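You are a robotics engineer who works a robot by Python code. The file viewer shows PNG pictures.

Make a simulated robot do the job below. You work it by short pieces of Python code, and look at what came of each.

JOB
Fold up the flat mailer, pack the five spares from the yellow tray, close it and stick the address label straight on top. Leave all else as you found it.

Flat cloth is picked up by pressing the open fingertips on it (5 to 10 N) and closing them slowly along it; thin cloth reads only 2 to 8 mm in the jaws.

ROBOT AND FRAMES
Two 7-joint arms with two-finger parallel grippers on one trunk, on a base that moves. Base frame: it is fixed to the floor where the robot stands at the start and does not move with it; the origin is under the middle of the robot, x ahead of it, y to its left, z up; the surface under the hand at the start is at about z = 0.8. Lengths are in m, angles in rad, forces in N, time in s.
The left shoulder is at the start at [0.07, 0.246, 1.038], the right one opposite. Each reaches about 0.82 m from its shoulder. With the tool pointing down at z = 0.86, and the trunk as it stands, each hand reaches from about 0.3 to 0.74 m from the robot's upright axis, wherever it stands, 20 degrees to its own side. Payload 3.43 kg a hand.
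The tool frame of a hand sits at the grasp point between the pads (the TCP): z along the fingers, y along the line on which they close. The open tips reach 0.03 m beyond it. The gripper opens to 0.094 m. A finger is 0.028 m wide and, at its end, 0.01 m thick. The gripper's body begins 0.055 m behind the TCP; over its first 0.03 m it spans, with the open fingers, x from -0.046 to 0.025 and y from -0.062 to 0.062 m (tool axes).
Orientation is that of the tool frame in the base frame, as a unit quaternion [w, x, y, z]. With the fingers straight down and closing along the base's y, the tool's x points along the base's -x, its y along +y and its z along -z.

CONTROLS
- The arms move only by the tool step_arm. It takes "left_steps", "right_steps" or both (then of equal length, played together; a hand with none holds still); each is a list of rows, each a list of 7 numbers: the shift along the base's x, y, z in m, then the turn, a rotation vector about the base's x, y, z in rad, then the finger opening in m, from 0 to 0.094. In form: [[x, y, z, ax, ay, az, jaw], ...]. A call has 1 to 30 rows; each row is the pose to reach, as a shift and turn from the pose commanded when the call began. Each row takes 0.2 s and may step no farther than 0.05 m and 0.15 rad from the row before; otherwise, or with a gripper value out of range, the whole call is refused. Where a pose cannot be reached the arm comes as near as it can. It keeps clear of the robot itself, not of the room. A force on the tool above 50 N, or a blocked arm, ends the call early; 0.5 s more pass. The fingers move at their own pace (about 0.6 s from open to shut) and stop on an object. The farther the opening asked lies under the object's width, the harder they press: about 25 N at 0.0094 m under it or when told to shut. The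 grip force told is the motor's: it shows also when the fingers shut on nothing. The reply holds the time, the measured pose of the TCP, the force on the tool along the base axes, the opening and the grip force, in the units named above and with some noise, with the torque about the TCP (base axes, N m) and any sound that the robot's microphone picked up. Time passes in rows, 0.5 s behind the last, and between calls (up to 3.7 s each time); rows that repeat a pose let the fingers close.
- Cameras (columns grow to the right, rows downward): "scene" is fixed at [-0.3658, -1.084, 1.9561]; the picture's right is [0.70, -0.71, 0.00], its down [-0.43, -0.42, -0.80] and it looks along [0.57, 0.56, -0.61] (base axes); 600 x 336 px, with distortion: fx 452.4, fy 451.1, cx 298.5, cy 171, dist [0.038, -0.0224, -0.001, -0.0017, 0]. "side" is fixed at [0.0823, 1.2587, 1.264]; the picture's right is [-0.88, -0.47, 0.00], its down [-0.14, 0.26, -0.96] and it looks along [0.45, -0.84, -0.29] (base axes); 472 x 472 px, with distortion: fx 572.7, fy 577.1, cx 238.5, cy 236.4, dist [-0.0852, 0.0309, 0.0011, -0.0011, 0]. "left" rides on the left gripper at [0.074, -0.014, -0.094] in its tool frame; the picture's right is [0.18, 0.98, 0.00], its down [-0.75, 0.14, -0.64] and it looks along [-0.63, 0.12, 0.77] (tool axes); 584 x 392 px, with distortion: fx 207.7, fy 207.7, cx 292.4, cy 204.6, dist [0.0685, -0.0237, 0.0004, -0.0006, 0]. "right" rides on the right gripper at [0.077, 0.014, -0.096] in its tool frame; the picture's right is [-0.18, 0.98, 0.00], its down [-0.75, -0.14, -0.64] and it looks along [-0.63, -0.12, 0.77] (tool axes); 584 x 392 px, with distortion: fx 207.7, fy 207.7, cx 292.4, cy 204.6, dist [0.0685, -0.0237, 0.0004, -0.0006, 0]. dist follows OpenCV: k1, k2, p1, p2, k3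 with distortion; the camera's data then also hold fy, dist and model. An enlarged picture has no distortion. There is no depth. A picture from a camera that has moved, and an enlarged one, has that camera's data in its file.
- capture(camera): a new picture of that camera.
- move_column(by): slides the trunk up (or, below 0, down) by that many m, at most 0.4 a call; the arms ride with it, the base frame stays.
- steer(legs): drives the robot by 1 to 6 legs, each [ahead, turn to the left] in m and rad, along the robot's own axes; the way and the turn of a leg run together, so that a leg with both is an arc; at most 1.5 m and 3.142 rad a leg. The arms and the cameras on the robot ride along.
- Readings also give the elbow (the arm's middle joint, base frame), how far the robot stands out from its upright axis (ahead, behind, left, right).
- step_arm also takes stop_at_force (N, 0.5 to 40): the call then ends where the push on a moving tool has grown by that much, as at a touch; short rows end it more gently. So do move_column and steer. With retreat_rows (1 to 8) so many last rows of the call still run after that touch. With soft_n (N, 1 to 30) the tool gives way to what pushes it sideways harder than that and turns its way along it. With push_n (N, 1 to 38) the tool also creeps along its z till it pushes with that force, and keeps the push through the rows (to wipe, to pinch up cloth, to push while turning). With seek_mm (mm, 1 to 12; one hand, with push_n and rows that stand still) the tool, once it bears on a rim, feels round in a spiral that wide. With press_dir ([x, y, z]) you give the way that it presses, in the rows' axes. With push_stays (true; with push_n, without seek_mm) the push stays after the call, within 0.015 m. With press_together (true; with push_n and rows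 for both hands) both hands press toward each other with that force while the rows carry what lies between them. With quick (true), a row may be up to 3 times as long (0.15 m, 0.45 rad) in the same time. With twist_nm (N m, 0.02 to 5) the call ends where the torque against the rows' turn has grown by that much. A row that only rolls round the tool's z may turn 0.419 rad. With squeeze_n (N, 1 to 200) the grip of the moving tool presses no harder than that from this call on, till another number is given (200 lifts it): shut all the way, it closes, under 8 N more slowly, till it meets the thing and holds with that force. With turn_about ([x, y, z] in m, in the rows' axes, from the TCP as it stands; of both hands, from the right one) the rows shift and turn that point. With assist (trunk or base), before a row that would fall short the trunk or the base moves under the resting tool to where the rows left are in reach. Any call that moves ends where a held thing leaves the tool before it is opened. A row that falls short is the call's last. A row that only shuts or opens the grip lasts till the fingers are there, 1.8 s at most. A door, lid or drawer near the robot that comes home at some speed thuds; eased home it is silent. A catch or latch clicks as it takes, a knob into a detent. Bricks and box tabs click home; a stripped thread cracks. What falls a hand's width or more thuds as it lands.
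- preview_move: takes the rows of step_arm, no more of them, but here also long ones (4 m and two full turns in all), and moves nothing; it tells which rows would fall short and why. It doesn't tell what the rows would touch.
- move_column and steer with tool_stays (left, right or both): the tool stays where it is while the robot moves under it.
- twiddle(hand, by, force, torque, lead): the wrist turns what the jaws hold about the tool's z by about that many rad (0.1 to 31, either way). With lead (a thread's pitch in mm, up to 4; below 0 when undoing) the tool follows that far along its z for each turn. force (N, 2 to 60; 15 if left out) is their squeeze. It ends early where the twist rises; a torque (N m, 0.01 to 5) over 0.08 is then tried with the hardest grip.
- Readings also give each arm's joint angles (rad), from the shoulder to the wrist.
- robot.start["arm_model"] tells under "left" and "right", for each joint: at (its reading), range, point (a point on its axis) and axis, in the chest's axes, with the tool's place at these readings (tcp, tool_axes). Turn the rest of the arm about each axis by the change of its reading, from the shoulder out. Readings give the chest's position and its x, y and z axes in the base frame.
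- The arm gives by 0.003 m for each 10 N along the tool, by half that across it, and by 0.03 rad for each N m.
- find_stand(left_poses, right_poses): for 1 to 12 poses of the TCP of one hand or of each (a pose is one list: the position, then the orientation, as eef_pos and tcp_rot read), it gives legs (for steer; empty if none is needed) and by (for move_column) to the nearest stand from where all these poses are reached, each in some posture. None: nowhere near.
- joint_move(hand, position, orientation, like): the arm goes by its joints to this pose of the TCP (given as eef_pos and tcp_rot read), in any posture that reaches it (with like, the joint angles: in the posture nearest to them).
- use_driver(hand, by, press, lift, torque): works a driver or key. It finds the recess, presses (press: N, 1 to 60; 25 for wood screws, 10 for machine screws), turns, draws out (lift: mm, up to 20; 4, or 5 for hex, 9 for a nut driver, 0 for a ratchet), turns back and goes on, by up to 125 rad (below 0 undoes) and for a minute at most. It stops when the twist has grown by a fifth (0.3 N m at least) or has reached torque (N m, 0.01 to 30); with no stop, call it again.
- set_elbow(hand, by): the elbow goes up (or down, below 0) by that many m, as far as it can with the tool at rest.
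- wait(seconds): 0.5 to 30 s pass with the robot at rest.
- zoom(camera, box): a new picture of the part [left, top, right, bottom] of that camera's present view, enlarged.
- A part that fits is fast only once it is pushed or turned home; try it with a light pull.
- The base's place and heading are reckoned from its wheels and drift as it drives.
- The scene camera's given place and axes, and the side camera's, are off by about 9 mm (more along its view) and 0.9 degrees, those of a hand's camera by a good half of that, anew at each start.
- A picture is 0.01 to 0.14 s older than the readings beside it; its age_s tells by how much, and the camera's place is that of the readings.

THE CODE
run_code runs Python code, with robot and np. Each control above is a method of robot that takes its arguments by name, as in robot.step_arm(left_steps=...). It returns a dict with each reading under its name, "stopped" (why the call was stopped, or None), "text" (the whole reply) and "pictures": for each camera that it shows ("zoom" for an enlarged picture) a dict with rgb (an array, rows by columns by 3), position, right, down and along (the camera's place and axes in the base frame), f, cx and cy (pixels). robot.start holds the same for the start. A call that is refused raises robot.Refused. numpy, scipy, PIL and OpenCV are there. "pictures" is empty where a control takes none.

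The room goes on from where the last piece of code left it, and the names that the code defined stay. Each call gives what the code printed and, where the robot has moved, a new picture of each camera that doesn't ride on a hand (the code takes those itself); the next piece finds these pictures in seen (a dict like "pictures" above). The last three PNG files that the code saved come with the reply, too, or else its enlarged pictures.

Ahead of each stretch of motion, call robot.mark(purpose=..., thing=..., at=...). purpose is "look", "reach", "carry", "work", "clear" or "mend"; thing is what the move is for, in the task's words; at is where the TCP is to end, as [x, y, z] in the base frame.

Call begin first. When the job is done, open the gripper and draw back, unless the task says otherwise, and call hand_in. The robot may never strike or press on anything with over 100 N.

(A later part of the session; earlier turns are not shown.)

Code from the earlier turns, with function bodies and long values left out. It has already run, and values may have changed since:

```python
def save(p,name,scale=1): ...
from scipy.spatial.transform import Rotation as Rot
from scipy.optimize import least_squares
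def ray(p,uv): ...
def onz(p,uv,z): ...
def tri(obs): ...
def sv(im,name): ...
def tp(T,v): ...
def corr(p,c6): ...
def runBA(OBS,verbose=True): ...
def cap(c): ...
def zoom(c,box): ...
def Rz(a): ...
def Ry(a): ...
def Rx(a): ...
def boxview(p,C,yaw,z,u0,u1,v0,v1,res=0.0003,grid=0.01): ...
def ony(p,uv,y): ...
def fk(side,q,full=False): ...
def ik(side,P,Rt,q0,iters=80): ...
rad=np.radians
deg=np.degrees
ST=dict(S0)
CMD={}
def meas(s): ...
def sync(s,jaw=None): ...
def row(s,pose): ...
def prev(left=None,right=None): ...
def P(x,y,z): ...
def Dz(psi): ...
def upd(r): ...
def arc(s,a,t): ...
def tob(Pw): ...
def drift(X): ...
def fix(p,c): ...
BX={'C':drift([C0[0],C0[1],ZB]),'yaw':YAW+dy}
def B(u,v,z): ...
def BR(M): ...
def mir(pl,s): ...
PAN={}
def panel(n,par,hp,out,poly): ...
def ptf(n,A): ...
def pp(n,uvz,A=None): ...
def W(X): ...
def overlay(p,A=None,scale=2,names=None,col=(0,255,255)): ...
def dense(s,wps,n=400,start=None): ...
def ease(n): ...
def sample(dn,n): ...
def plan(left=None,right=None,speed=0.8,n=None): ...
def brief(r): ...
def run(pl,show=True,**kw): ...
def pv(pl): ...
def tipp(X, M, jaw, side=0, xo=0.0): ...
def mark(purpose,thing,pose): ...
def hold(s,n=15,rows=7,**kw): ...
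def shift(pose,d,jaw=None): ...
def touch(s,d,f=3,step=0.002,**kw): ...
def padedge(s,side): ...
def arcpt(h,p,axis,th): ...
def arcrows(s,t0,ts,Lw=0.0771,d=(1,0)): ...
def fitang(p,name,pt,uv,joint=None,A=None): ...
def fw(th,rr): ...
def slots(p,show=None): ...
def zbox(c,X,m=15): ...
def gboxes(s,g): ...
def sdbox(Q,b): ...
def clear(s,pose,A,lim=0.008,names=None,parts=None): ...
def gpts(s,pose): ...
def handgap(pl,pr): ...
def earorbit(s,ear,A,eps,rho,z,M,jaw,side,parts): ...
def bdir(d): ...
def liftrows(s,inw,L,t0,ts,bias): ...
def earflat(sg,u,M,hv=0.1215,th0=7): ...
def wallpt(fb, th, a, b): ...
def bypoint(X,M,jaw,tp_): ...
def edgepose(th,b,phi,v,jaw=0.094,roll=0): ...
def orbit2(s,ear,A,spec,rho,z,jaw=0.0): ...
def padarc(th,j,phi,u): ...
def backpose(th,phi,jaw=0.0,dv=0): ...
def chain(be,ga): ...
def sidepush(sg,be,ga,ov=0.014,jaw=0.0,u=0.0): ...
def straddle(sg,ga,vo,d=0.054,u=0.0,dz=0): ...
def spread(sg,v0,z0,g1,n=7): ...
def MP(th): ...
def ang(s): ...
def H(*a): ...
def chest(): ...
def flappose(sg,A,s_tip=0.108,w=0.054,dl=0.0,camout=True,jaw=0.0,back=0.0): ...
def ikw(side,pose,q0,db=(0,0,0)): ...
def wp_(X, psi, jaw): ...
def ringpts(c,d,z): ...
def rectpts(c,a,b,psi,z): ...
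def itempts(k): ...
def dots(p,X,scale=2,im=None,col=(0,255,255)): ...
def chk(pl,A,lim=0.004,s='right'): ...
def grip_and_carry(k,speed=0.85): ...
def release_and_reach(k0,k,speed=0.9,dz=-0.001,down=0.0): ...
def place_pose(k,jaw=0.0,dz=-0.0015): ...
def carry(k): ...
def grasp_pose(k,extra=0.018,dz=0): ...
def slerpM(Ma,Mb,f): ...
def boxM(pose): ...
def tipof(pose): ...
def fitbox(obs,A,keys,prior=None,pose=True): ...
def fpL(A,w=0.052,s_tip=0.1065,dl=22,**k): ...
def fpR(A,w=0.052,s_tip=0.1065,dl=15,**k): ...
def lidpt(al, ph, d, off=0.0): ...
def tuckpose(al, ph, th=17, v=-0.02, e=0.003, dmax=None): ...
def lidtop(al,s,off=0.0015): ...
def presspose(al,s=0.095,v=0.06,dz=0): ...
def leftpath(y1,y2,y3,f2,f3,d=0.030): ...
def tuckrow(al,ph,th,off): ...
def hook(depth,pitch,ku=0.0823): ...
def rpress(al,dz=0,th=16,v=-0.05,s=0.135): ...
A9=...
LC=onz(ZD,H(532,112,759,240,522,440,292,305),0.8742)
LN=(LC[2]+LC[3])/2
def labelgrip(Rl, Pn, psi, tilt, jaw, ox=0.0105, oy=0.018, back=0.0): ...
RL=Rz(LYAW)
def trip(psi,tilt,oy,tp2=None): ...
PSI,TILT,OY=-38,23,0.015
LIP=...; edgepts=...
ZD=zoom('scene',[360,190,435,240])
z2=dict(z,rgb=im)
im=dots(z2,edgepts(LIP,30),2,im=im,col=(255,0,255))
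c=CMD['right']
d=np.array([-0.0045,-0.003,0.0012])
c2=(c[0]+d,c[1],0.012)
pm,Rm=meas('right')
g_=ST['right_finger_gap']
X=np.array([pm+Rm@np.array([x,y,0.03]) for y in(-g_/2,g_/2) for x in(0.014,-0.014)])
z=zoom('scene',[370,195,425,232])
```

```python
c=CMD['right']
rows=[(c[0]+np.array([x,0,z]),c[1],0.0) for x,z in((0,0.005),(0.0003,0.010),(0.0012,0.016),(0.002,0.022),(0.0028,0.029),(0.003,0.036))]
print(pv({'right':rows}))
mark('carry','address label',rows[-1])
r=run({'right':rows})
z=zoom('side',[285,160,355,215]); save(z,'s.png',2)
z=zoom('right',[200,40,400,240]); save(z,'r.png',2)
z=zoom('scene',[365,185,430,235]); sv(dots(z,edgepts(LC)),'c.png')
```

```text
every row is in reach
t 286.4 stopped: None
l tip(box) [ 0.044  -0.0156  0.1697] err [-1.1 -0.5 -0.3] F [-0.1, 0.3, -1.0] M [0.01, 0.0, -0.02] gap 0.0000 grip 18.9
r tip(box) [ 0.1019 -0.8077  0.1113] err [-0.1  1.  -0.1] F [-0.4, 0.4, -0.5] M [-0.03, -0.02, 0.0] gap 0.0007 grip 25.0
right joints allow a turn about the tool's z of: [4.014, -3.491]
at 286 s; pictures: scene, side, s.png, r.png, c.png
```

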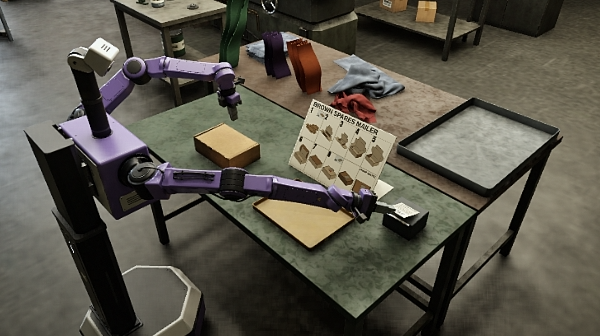

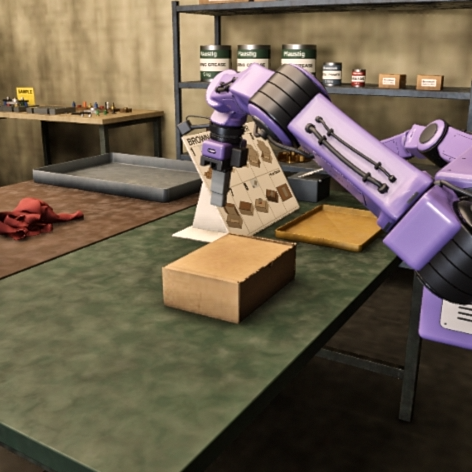

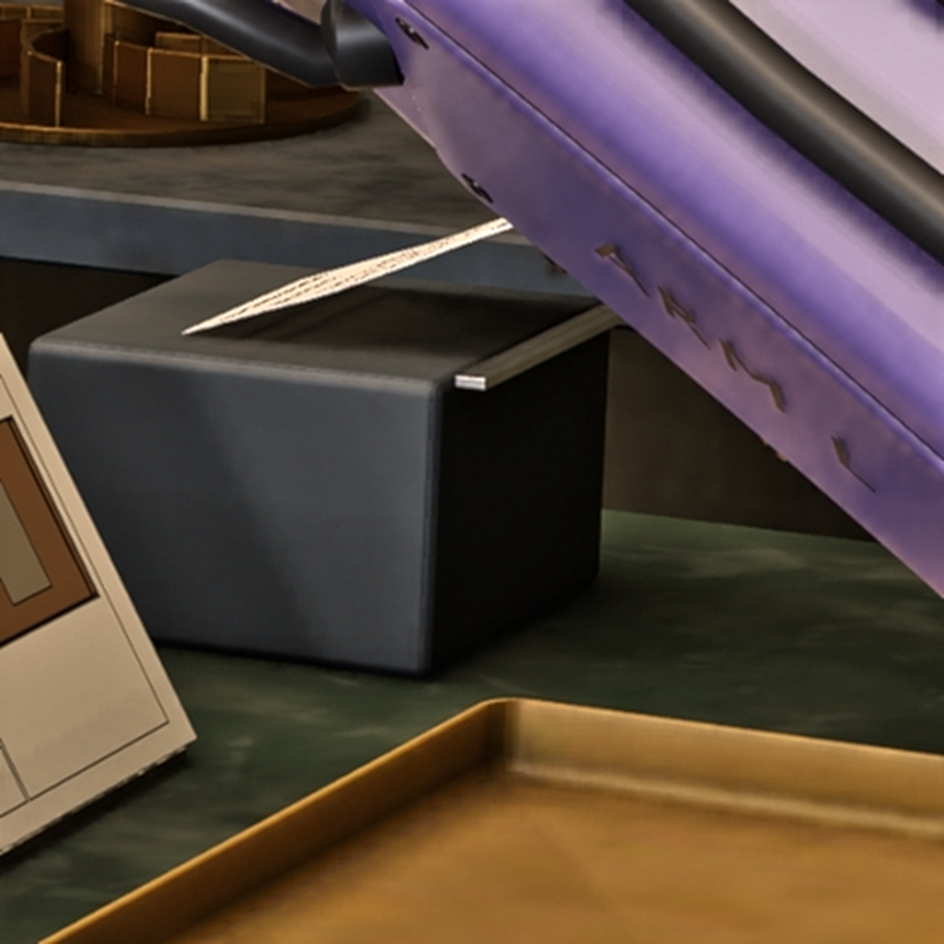

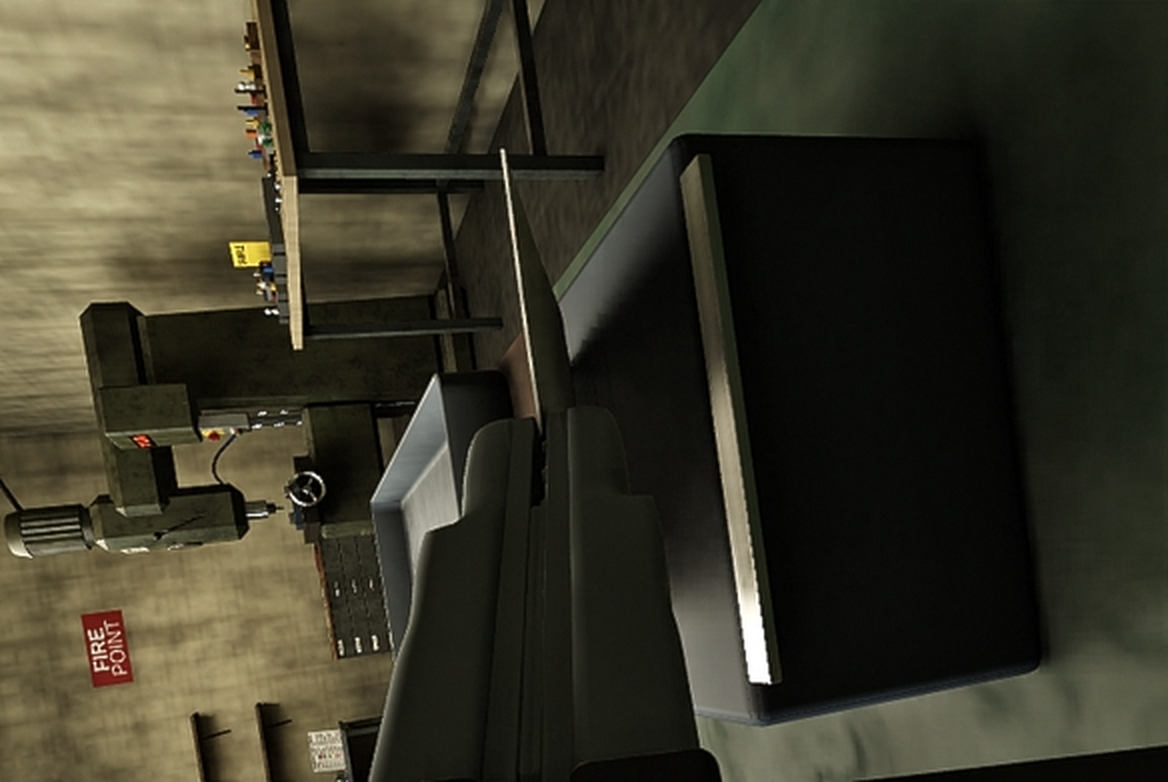

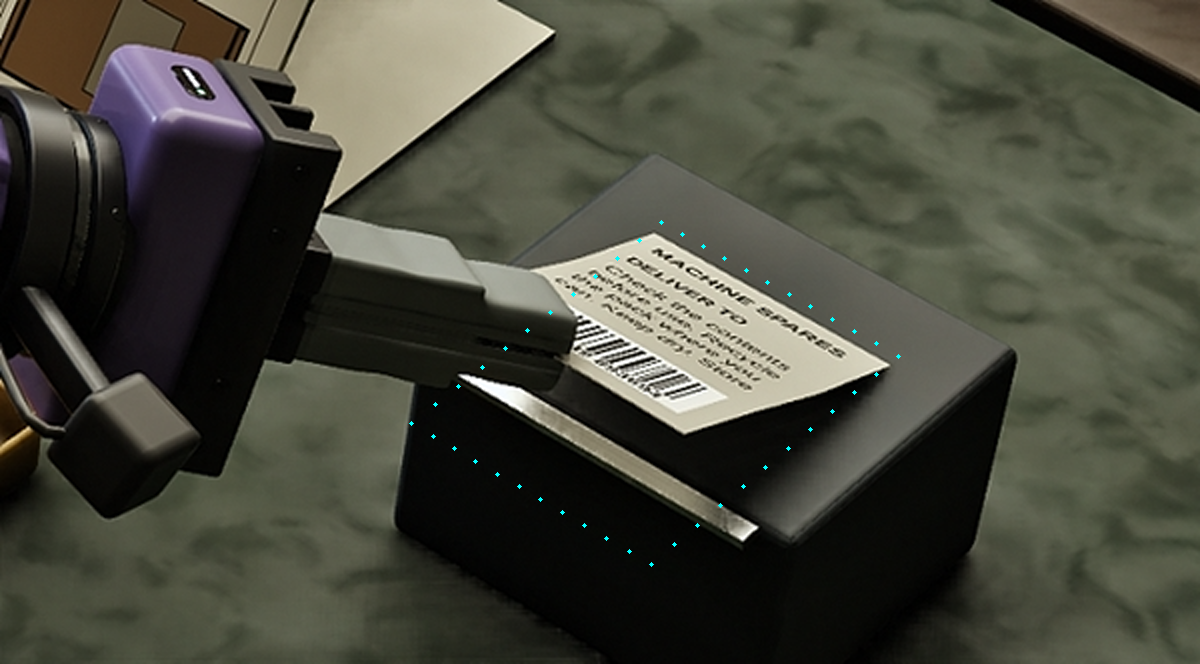

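```python
OX,OY=0.0078,0.0124
def labpose(u,v,z,tilt=TILT,dyaw=0.0,jaw=0.0):
    # (u,v,z): the middle of the label's near edge in the box frame
    Rl=Rz(BX['yaw']+rad(dyaw))@Ry(rad(tilt)); Rm=Rl@Rz(rad(PSI))@Ry(rad(-90))@Dz(90)
    tip=B(u,v,z)+Rl@np.array([OX,OY,0]); return (tip-0.03*Rm[:,2],Rm,jaw)
c=CMD['right']; hovL=labpose(-0.052,-0.021,0.175)
rw=[(c[0]+np.array([-0.012,0.006,0.04]),c[1],0.0),(np.array([0.585,-0.40,1.0]),c[1],0.0),(np.array([0.54,-0.12,1.01]),c[1],0.0),(np.array([0.53,0.15,1.0]),hovL[1],0.0),hovL]
pl=plan(right=rw,speed=0.75); n=len(pl['right'])
fin=labpose(-0.0545,-0.021,0.094)
t=prev(right=pl['right'][::2]+[hovL,fin]) ; t2=pv(pl); print(n,t,t2,[handgap(CMD['left'],b)[0] for b in pl['right'][-5:]+[fin]])
if 'every row' in t and 'every row' in t2:
    mark('carry','address label',hovL)
    r=run(pl); print(ST['right_joint angles'],ST['right_elbow'],Rot.from_matrix(meas('right')[1]@CMD['right'][1].T).as_rotvec().round(4))
    SL=cap('left'); sv(overlay(SL,A9,2,names=['lid']),'l.png')
    SS=zbox('side',[(-0.14,0.14,0),(0.10,0.14,0.22),(-0.14,-0.14,0.0),(0.10,-0.14,0.22)],4); save(SS,'s.png',2)
    SC=zbox('scene',[(-0.12,0.14,0),(0.1,0.14,0.2),(-0.12,-0.14,0.0),(0.1,-0.14,0.2)],4); save(SC,'c.png',2)
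```

```text
26 every row is in reach every row is in reach [65.9, 64.2, 63.2, 63.0, 62.4, 97.8]
t 292.6 stopped: None
l tip(box) [ 0.0439 -0.0153  0.1698] err [-1.2 -0.2 -0.2] F [0.2, 0.8, -0.3] M [-0.01, 0.01, 0.02] gap 0.0000 grip 19.9
r tip(box) [-0.0453 -0.0073  0.1721] err [-0.4  1.3  0.2] F [0.0, 0.1, -0.5] M [0.0, 0.0, 0.0] gap 0.0007 grip 24.9
right joints allow a turn about the tool's z of: [0.524, -4.712]
[2.323, -0.202, 1.065, 1.731, -0.911, -2.29, 1.36] [0.3428, 0.1524, 1.2156] [ 0.0024 -0.001  -0.0033]
at 293 s; pictures: scene, side, l.png, s.png, c.png
```

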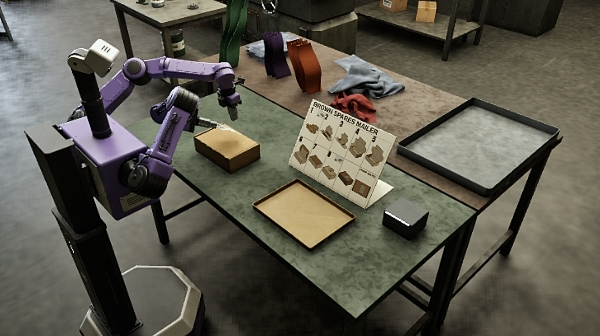

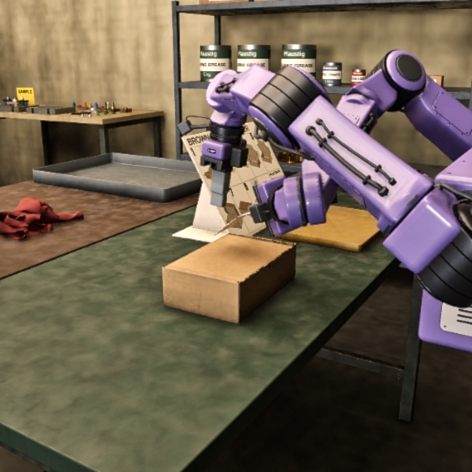

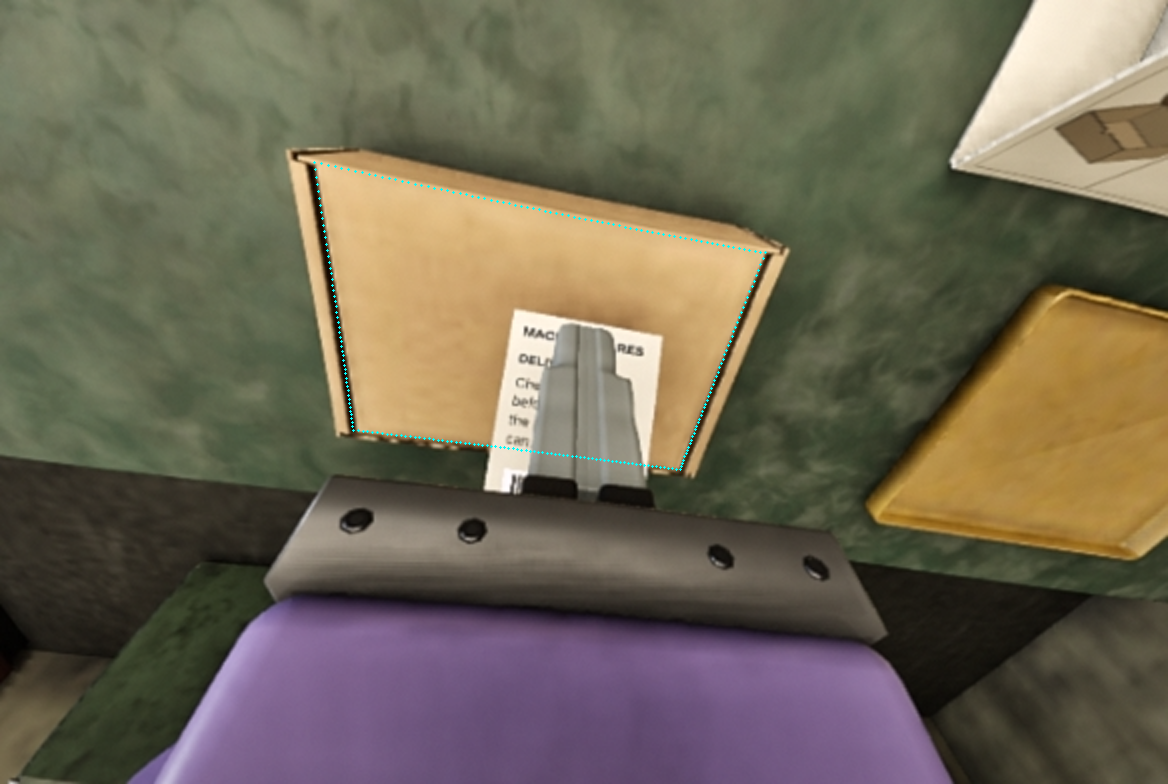

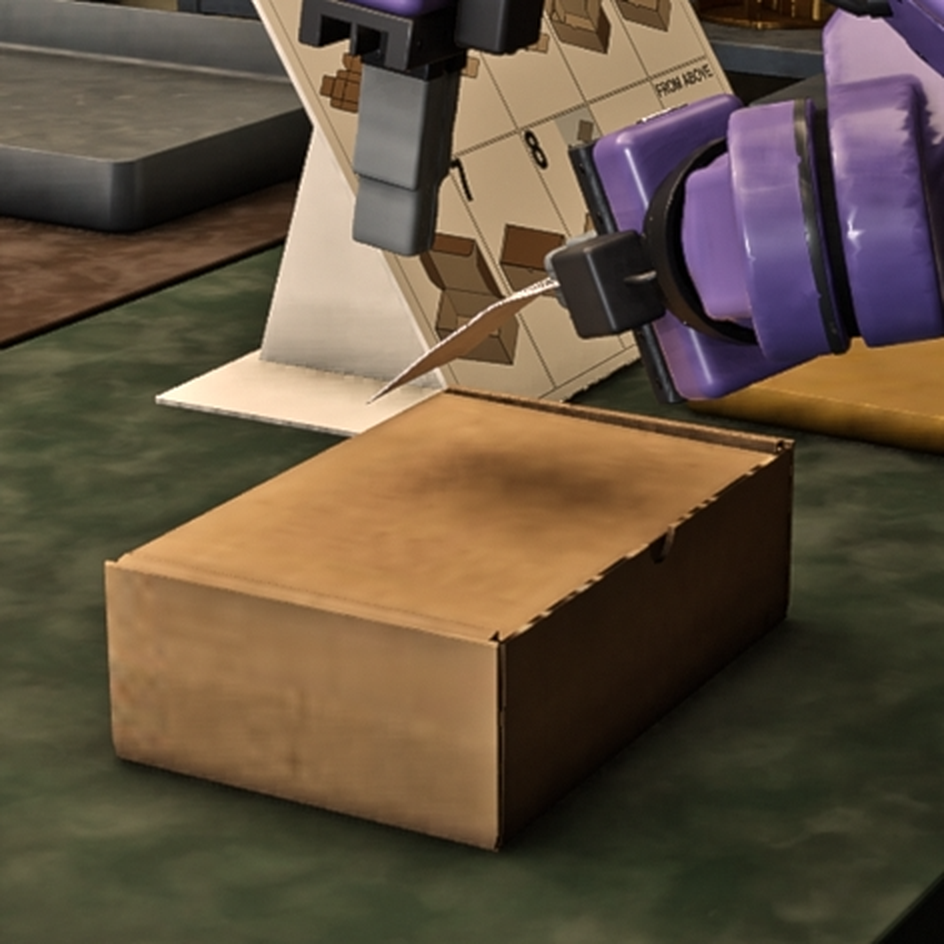

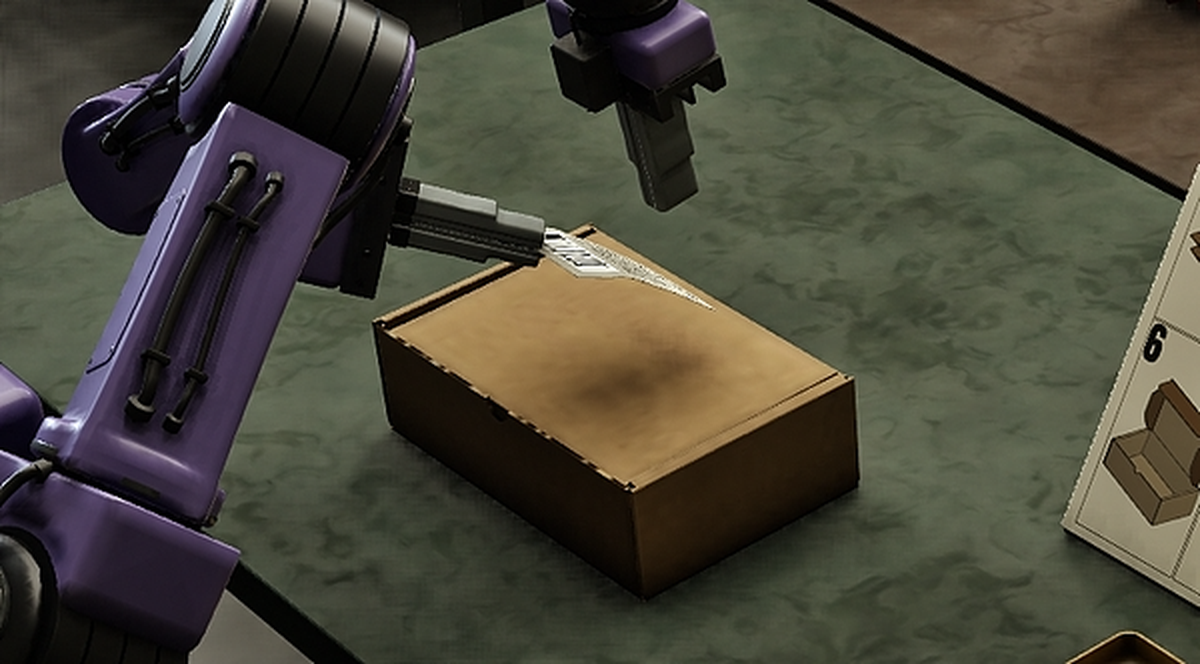

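```python
ZL=zoom('left',[130,60,410,250]); save(ZL,'l.png',2)
obs=[(SS,'outL',(0.083,0.203,-0.003),(105,562)),(SS,'outL',(-0.083,0.203,-0.003),(498,644)),(SS,'outL',(-0.083,0.125,-0.003),(498,849)),
 (SC,'outR',(0.083,-0.203,-0.003),(854,378)),(SC,'outR',(0.083,-0.125,-0.003),(859,486)),(SC,'outR',(-0.083,-0.125,-0.003),(646,599)),(SC,'outR',(-0.083,-0.203,-0.003),(635,492)),(SC,'outL',(-0.083,0.203,-0.003),(373,322)),
 (SL,'outL',(0.083,0.203,-0.003),(286,149)),(SL,'outR',(0.083,-0.203,-0.003),(789,250)),(SL,'outL',(-0.083,0.203,-0.003),(335,436)),(SL,'outR',(-0.083,-0.203,-0.003),(692,476))]
nb,_=fitbox(obs,A9,[]); BX.update(nb)
a,e1=tri([(SL,H(514,309)),(SS,H(369,403))]); b,e2=tri([(SL,H(662,337)),(SC,H(714,310))])
print(tob(a).round(4),e1,tob(b).round(4),e2,np.linalg.norm(a-b))
zf=(a[2]+b[2])/2; F=tob(onz(SL,H(514,309,662,337),zf)); print('far edge, left cam',F.round(4),'skew %.2f'%deg(np.arctan2(-(F[0,0]-F[1,0]),F[0,1]-F[1,1])))
Q=tob(onz(SL,H(286,149,789,250,335,436,692,476),0.880)); print(Q.round(4),'box skew in the same picture %.2f %.2f'%(deg(np.arctan2(-(Q[0,0]-Q[1,0]),Q[0,1]-Q[1,1])),deg(np.arctan2(-(Q[2,0]-Q[3,0]),Q[2,1]-Q[3,1]))))
pm,Rm=meas('right'); Rl=Rm@(Rz(rad(PSI))@Ry(rad(-90))@Dz(90)).T; print('near edge',tob(pm+0.03*Rm[:,2]-Rl@np.array([OX,OY,0])).round(4),'yaw by the hand %.2f'%deg(np.arctan2(-(Rz(-BX['yaw'])@Rl)[0,1],(Rz(-BX['yaw'])@Rl)[1,1])))
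```

```text
resid mm [1.0, 0.9, 1.0, 1.1, 1.9, 1.1, 1.1, 0.9, 1.3, 0.7, 1.9, 2.2]
shift [ 0.0006 -0.0004] dyaw 0.31 {}
[[0.0383 0.0135 0.1125]] [0.0015, 0.0015] [[ 0.0362 -0.0603  0.1142]] [0.0022, 0.0022] 0.07381379202679246
far edge, left cam [[ 0.0399  0.0143  0.1133]
 [ 0.0376 -0.0619  0.1133]] skew -1.76
[[ 0.0843  0.1257  0.077 ]
 [ 0.0833 -0.1269  0.077 ]
 [-0.0807  0.1271  0.077 ]
 [-0.0799 -0.125   0.077 ]] box skew in the same picture -0.23 0.19
near edge [[-0.0532 -0.019   0.1752]] yaw by the hand -0.50
at 293 s; pictures: l.png
```

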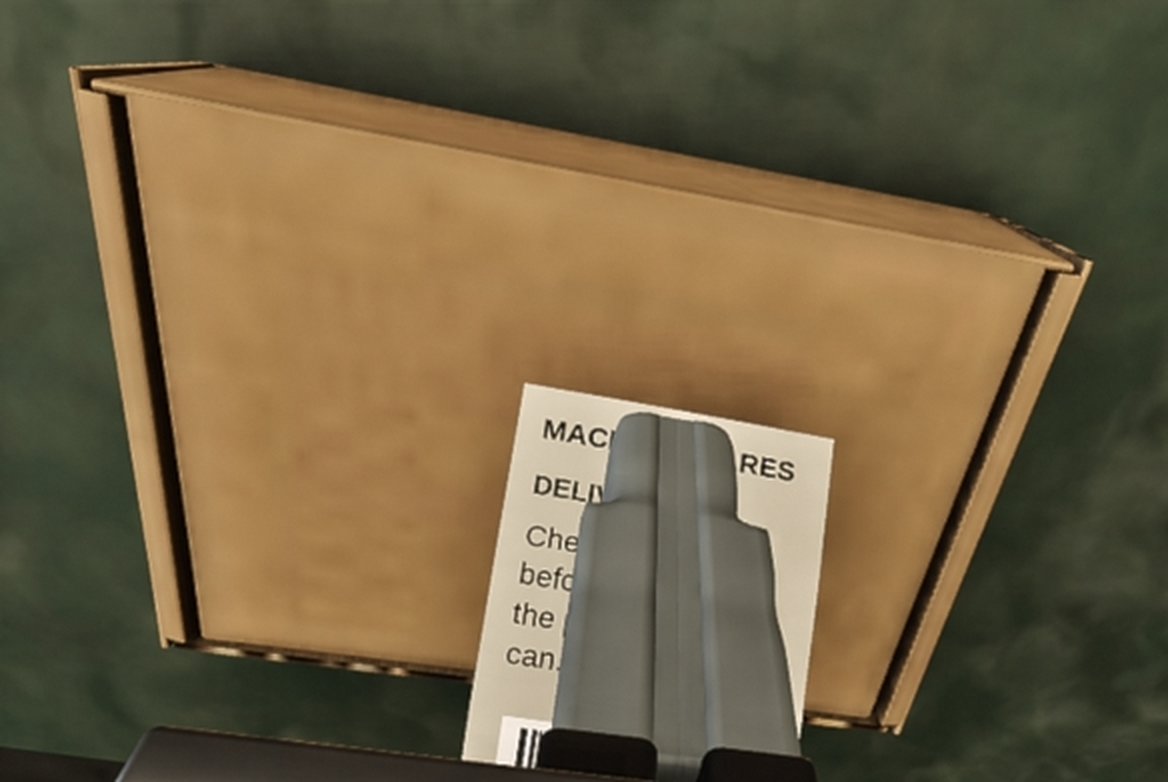

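```python
SEG=0.0382; HW=0.0382
def labmodel(x,pose):
    Rm=pose[1]; Rl=Rm@(Rz(rad(PSI))@Ry(rad(-90))@Dz(90)).T; tip=pose[0]+0.03*Rm[:,2]
    R1=Rl@Rz(rad(x[2])); N=tip-R1@np.array([OX+x[0],OY+x[1],0]); P=[N]; Rk=R1
    for th in(0,x[3],x[4]): Rk=Rk@Ry(rad(th)); P.append(P[-1]+Rk[:,0]*SEG)
    P=np.array(P); return P+HW*R1[:,1],P-HW*R1[:,1]
mp=meas('right')
def dray(p_,uv,X): return np.cross(X-p_['position'],ray(p_,H(*uv))[0])
def dline(p_,uv,a,b):
    d=ray(p_,H(*uv))[0]; n=np.cross(d,b-a); return np.dot(a-p_['position'],n)/np.linalg.norm(n)
def res(x):
    Lf,Rt_=labmodel(x,mp); off=x[5:8]
    out=[*dray(ZL,(525,382),Lf[3]+off)/0.0003,*dray(ZL,(835,439),Rt_[3]+off)/0.0003,dline(ZL,(462,760),Lf[0]+off,Lf[1]+off)/0.0004,dline(ZL,(804,712),Rt_[1]+off,Rt_[2]+off)/0.0004,dline(ZL,(490,580),Lf[1]+off,Lf[2]+off)/0.0004,
         *dray(SS,(369,403),Lf[3])/0.0015,*dray(SC,(714,310),Rt_[3])/0.0015,*dray(SC,(578,278),Rt_[0])/0.0015,*dray(SC,(617,276),Rt_[1])/0.0015,x[0]/0.002,x[1]/0.002,x[2]/3,*off/0.0015]
    return np.array(out)
s_=least_squares(res,[0,0,0,12,4,0,0,0],x_scale=[.001,.001,1,1,1,.001,.001,.001]); XL=s_.x; print(XL.round(4),res(XL).round(1))
Lf,Rt_=labmodel(XL,mp); print(tob(Lf).round(4)); print(tob(Rt_).round(4))
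sv(dots(ZL,edgepts(np.vstack([Lf,Rt_[::-1]])+XL[5:8],6)),'l.png')
```

```text
[ 0.0048  0.0003 -1.1161 12.7154  7.6092  0.0026 -0.0024 -0.0011] [-0.2  0.1  0.1  0.  -0.5  0.1 -0.2 -0.   0.1 -0.3  0.3 -1.3  0.6  0.   0.7 -0.9 -0.2 -1.   1.7  1.3  3.4  2.4  0.1 -0.4  1.8 -1.6 -0.7]
[[-0.0568  0.0191  0.1769]
 [-0.0217  0.0181  0.162 ]
 [ 0.0093  0.0172  0.1398]
 [ 0.0371  0.0163  0.1136]]
[[-0.0589 -0.0572  0.1773]
 [-0.0237 -0.0582  0.1624]
 [ 0.0073 -0.0592  0.1402]
 [ 0.0351 -0.0601  0.114 ]]
at 293 s; pictures: l.png
```

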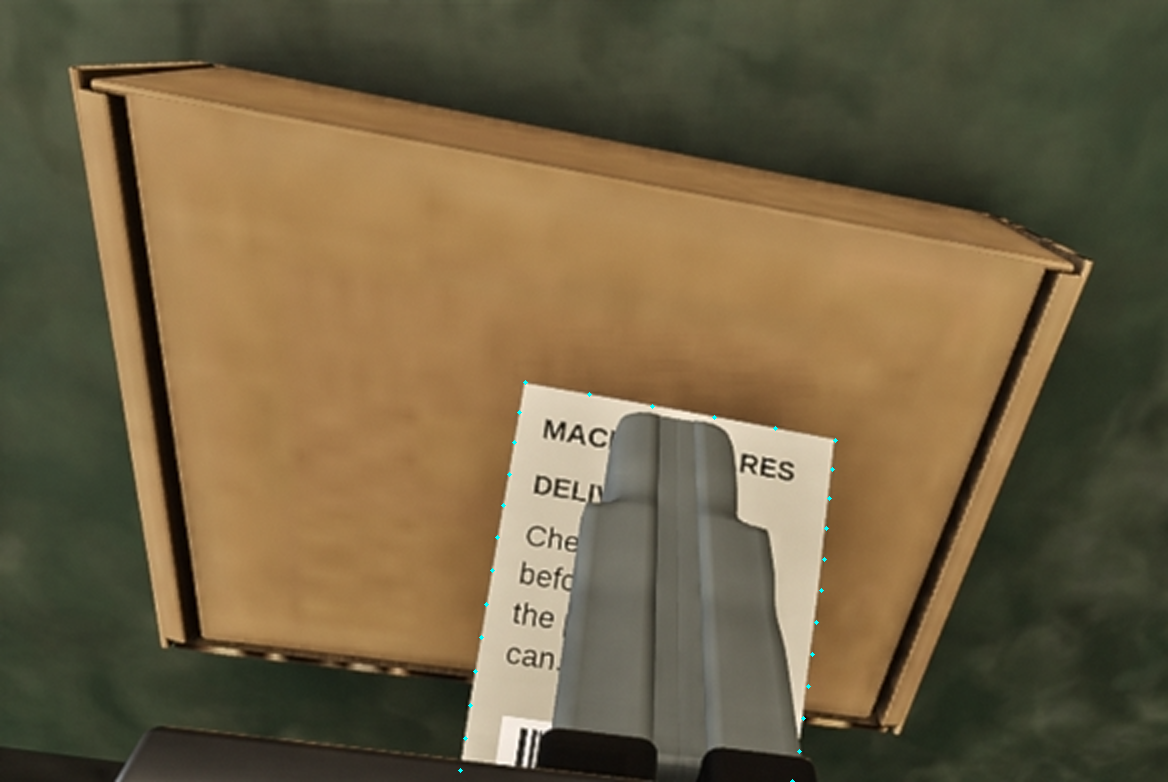

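```python
pl_=cap('left'); pr_=cap('right')
im=overlay(pl_,A9,2,names=['lid'] if 'lid' in PAN else None)
a,b=labmodel(XL[:5],meas('right'))
im=dots(pl_,np.vstack([a,b]),2,im,(255,0,0)); sv(im,'a.png')
save(pr_,'b.png',2)
z=zbox('side',np.array([[-0.12,-0.13,0],[0.12,0.13,0.22],[-0.12,0.13,0],[0.12,-0.13,0.22]]))
save(z,'c.png',2)
print(list(PAN.keys()), A9)
print(tob(a).round(4),tob(b).round(4))
print(PAN['lid'])
```

```text
['base', 'front', 'back', 'lid', 'tuck', 'ebL', 'efL', 'outL', 'strL', 'inL', 'dfL', 'slotLF', 'slotLN', 'ebR', 'efR', 'outR', 'strR', 'inR', 'dfR', 'slotRF', 'slotRN'] {'front': 88, 'efR': 90, 'ebR': 90, 'efL': 90, 'ebL': 90, 'back': 90, 'outL': 90, 'strL': 90, 'inL': 90, 'outR': 90, 'strR': 90, 'inR': 90, 'lid': 90, 'dfL': 90, 'dfR': 90, 'tuck': 88}
[[-0.0568  0.0191  0.1769]
 [-0.0217  0.0181  0.162 ]
 [ 0.0093  0.0172  0.1398]
 [ 0.0371  0.0163  0.1136]] [[-0.0589 -0.0572  0.1773]
 [-0.0237 -0.0582  0.1624]
 [ 0.0073 -0.0592  0.1402]
 [ 0.0351 -0.0601  0.114 ]]
{'par': 'back', 'hp': array([ 0.158 ,  0.    , -0.0015]), 'ax': array([ 0., -1.,  0.]), 'poly': array([[ 0.158, -0.116,  0.   ],
       [ 0.315, -0.116,  0.   ],
       [ 0.315,  0.116,  0.   ],
       [ 0.158,  0.116,  0.   ]])}
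at 293 s; pictures: a.png, b.png, c.png
```

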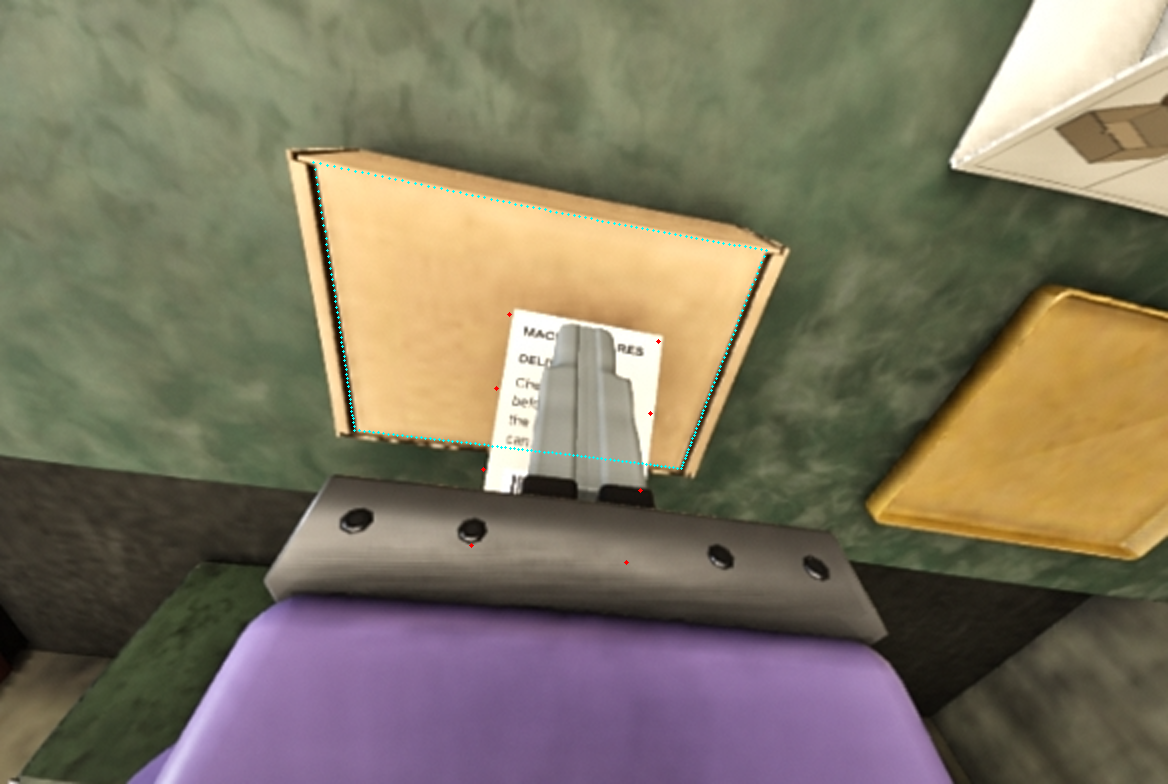

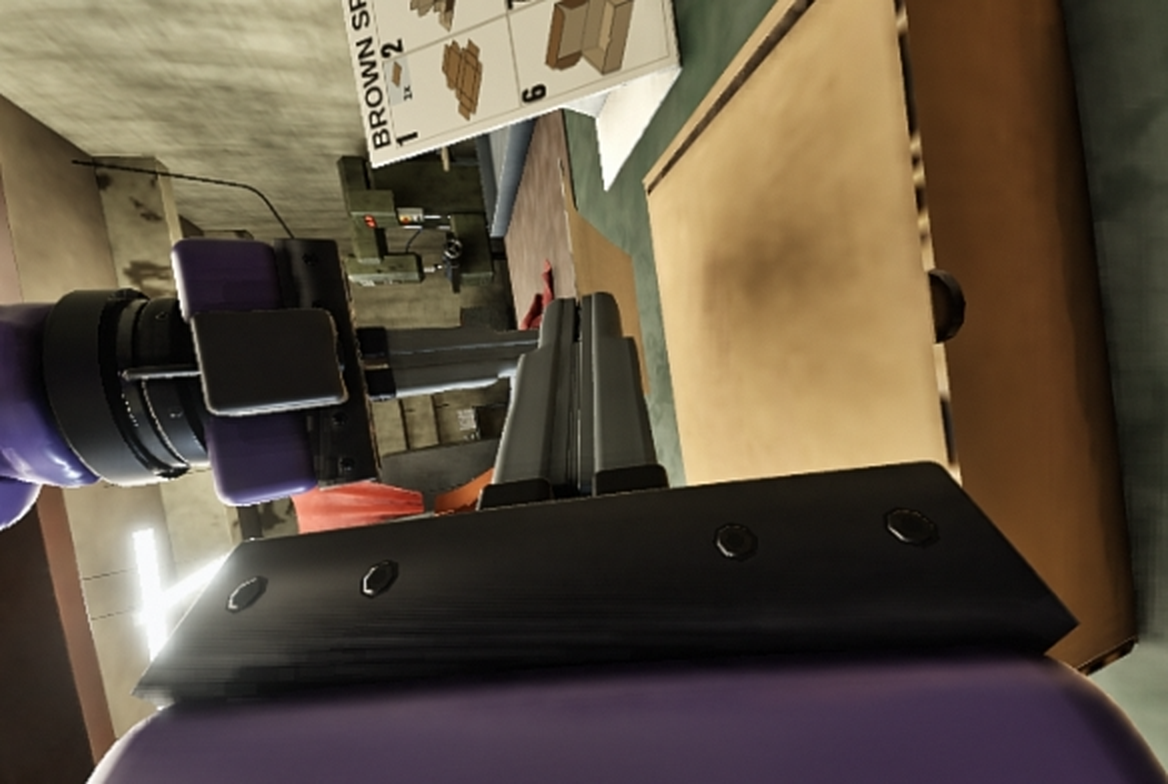

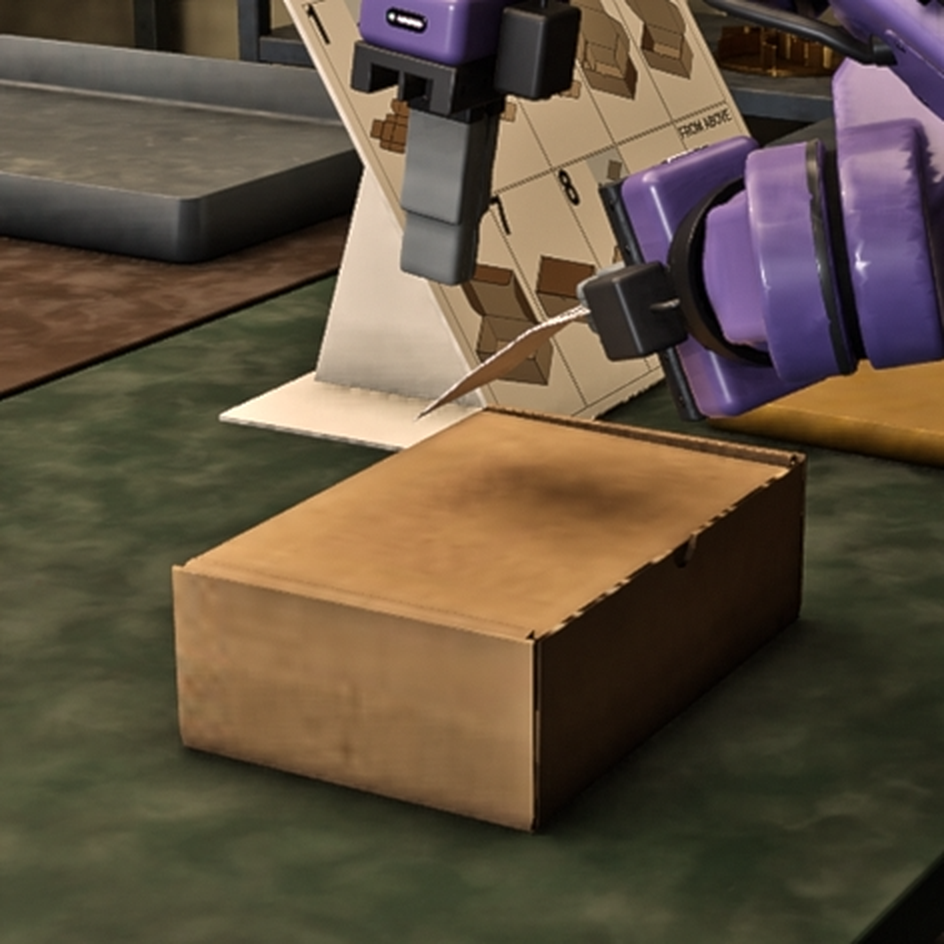

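```python
p=cap('scene'); save(p,'a.png',2)
z=zoom('side',[300,130,420,250]); save(z,'b.png',2)
z=zoom('left',[220,130,360,260]); 
im=dots(z,np.vstack([a,b]),2,None,(255,0,0)); sv(im,'c.png')
import os; print([f for f in os.listdir('.') if f.endswith('png')])
```

```text
['r.png', 'a.png', 'c.png', 's.png', 'l.png', 'b.png']
at 293 s; pictures: a.png, b.png, c.png
```

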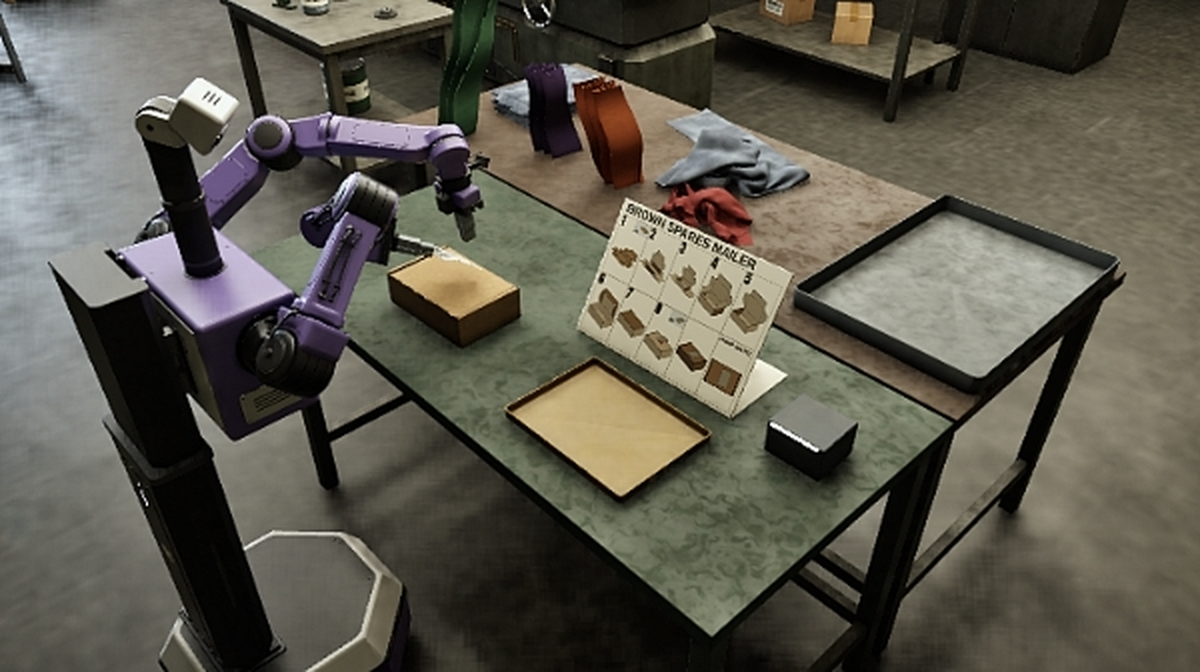

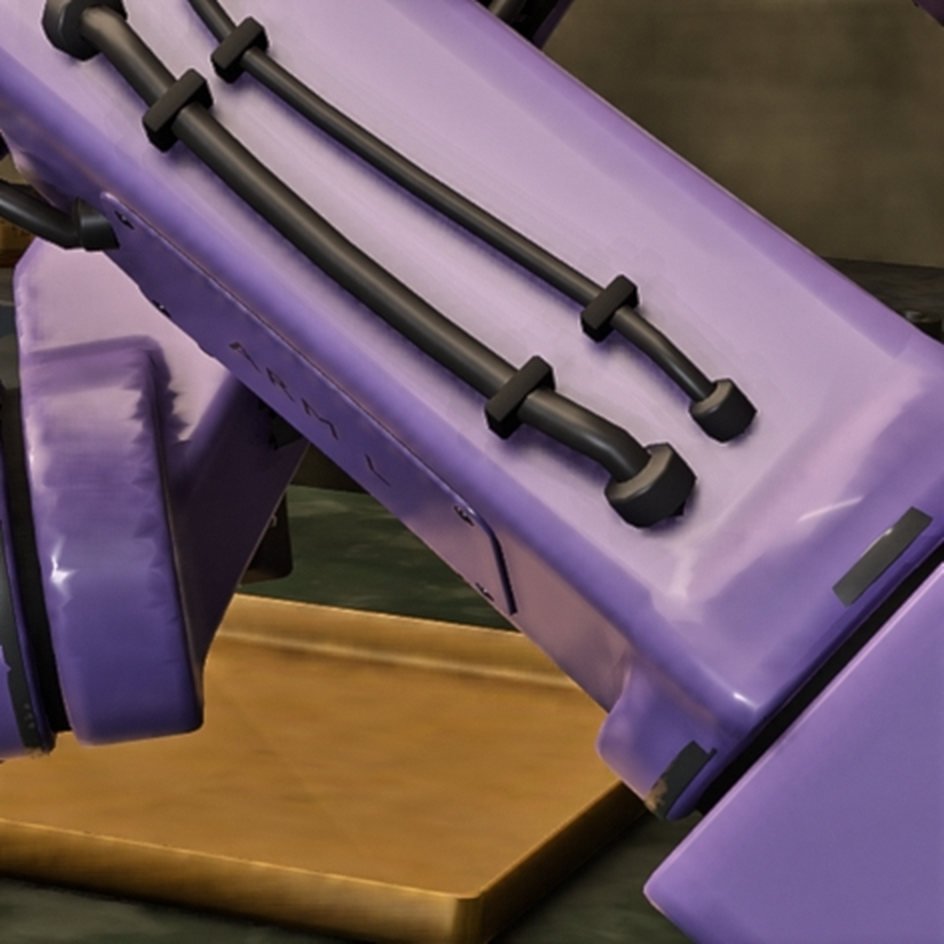

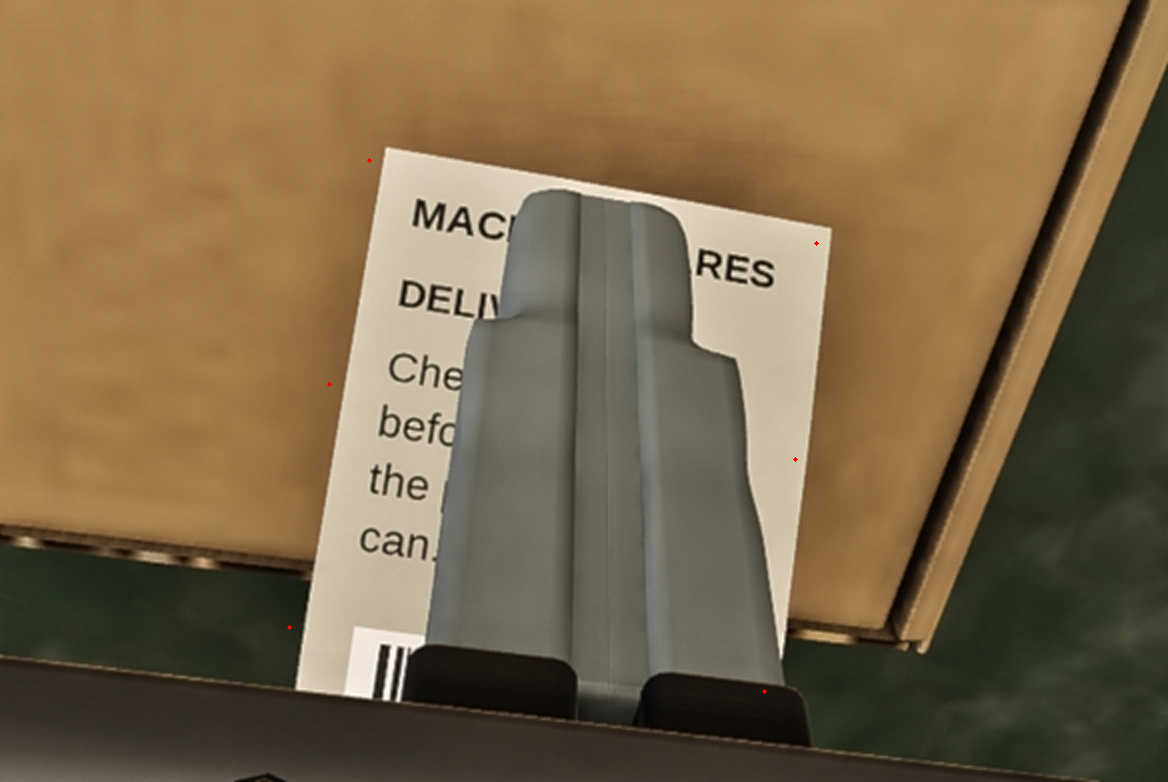

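```python
z=zoom('scene',[315,150,395,210]); save(z,'a.png',1)
z=zoom('scene',[345,165,381,205]); save(z,'b.png',2)
print(z['rgb'].shape)
```

```text
(332, 600, 3)
at 293 s; pictures: a.png, b.png
```

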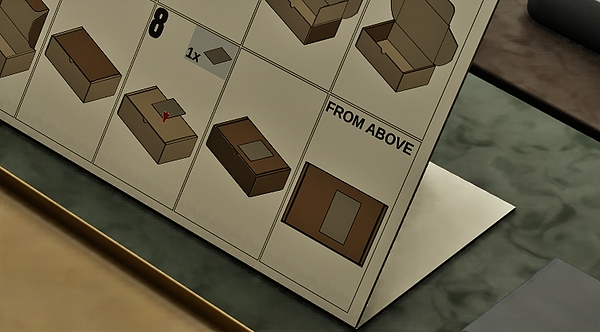

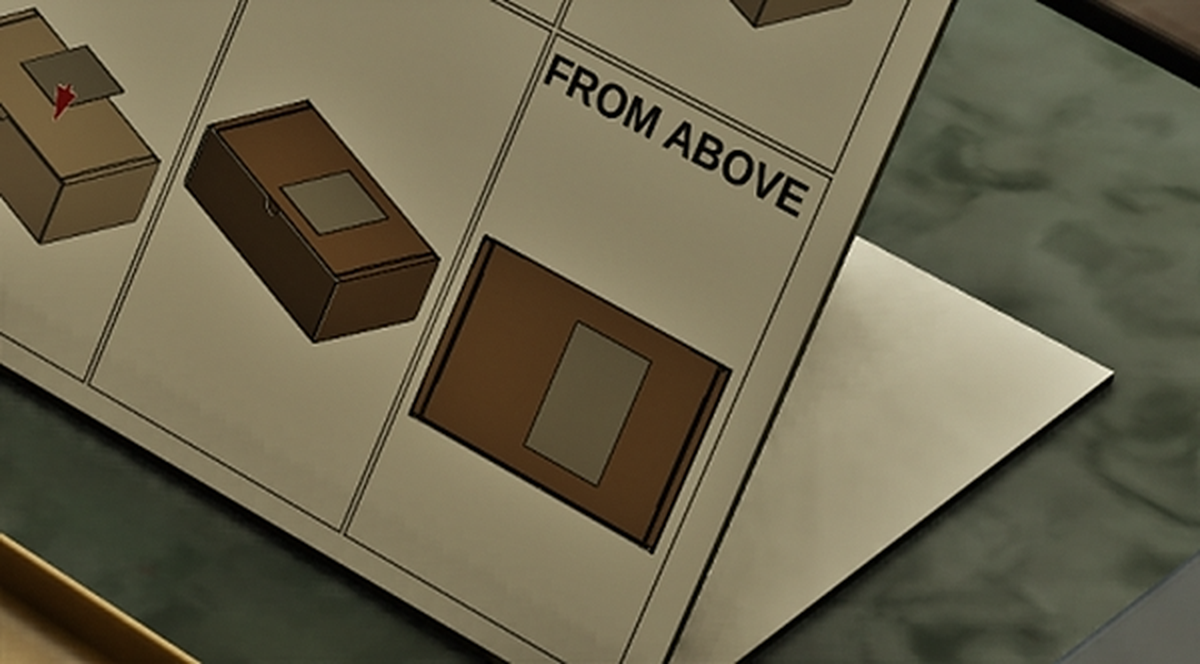

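```python
def labat(far_u,far_v,far_z,dyaw=1.1,tilt=23):
    # pose whose (modelled) far-edge middle is at the given box point
    p0=labpose(-0.052,-0.021,0.175,tilt,dyaw); a,b=labmodel(XL[:5],p0); f=tob((a[3]+b[3])/2)[0]+0.5*XL[5:8]
    return shift(p0,np.array([far_u,far_v,far_z])-f)
def near_at(u,v,z,dyaw=1.1,tilt=23,jaw=0.0):
    p0=labpose(-0.052,-0.021,0.175,tilt,dyaw,jaw); a,b=labmodel(XL[:5],p0); f=tob((a[0]+b[0])/2)[0]+0.5*XL[5:8]
    return shift(p0,np.array([u,v,z])-f)
R1=labat(0.0565,-0.021,0.085)
a,b=labmodel(XL[:5],R1); print(tob(a).round(4),tob(b).round(4))
MLp_=boxM(CMD['left'])
L1=tipp((0.040,-0.021,0.140),MLp_,0.0)
print(handgap(L1,R1))
R2=near_at(-0.0555,-0.021,0.095)
L2=tipp((0.036,-0.021,0.085),MLp_,0.0)
print(handgap(L2,R2), tipof(R2))
pl=plan(left=[L1],right=[R1],speed=0.4); print(len(pl['left'])); print(pv(pl))
print(prev(left=[L1,L2],right=[R1,R2]))
G=tob(gpts('right',R2)); 
m=(np.abs(G[:,0])<0.083)&(np.abs(G[:,1])<0.13); print('lowest over box',G[m][np.argmin(G[m][:,2])], 'lowest all',G[np.argmin(G[:,2])])
```

```text
[[-0.0388  0.0188  0.1487]
 [-0.0037  0.0187  0.1338]
 [ 0.0273  0.0186  0.1115]
 [ 0.0551  0.0184  0.0853]] [[-0.0387 -0.0576  0.1493]
 [-0.0036 -0.0577  0.1343]
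 [ 0.0274 -0.0578  0.112 ]
 [ 0.0552 -0.058   0.0858]]
(41.9, 'Rtipm', 'Lfinm')
(54.3, 'Rtipm', 'Lfinm') [-0.0452 -0.0072  0.0905]
2
every row is in reach
every row is in reach
lowest over box [-0.0414  0.004   0.078 ] lowest all [-0.1152  0.0635  0.061 ]
at 293 s; pictures: scene, side
```

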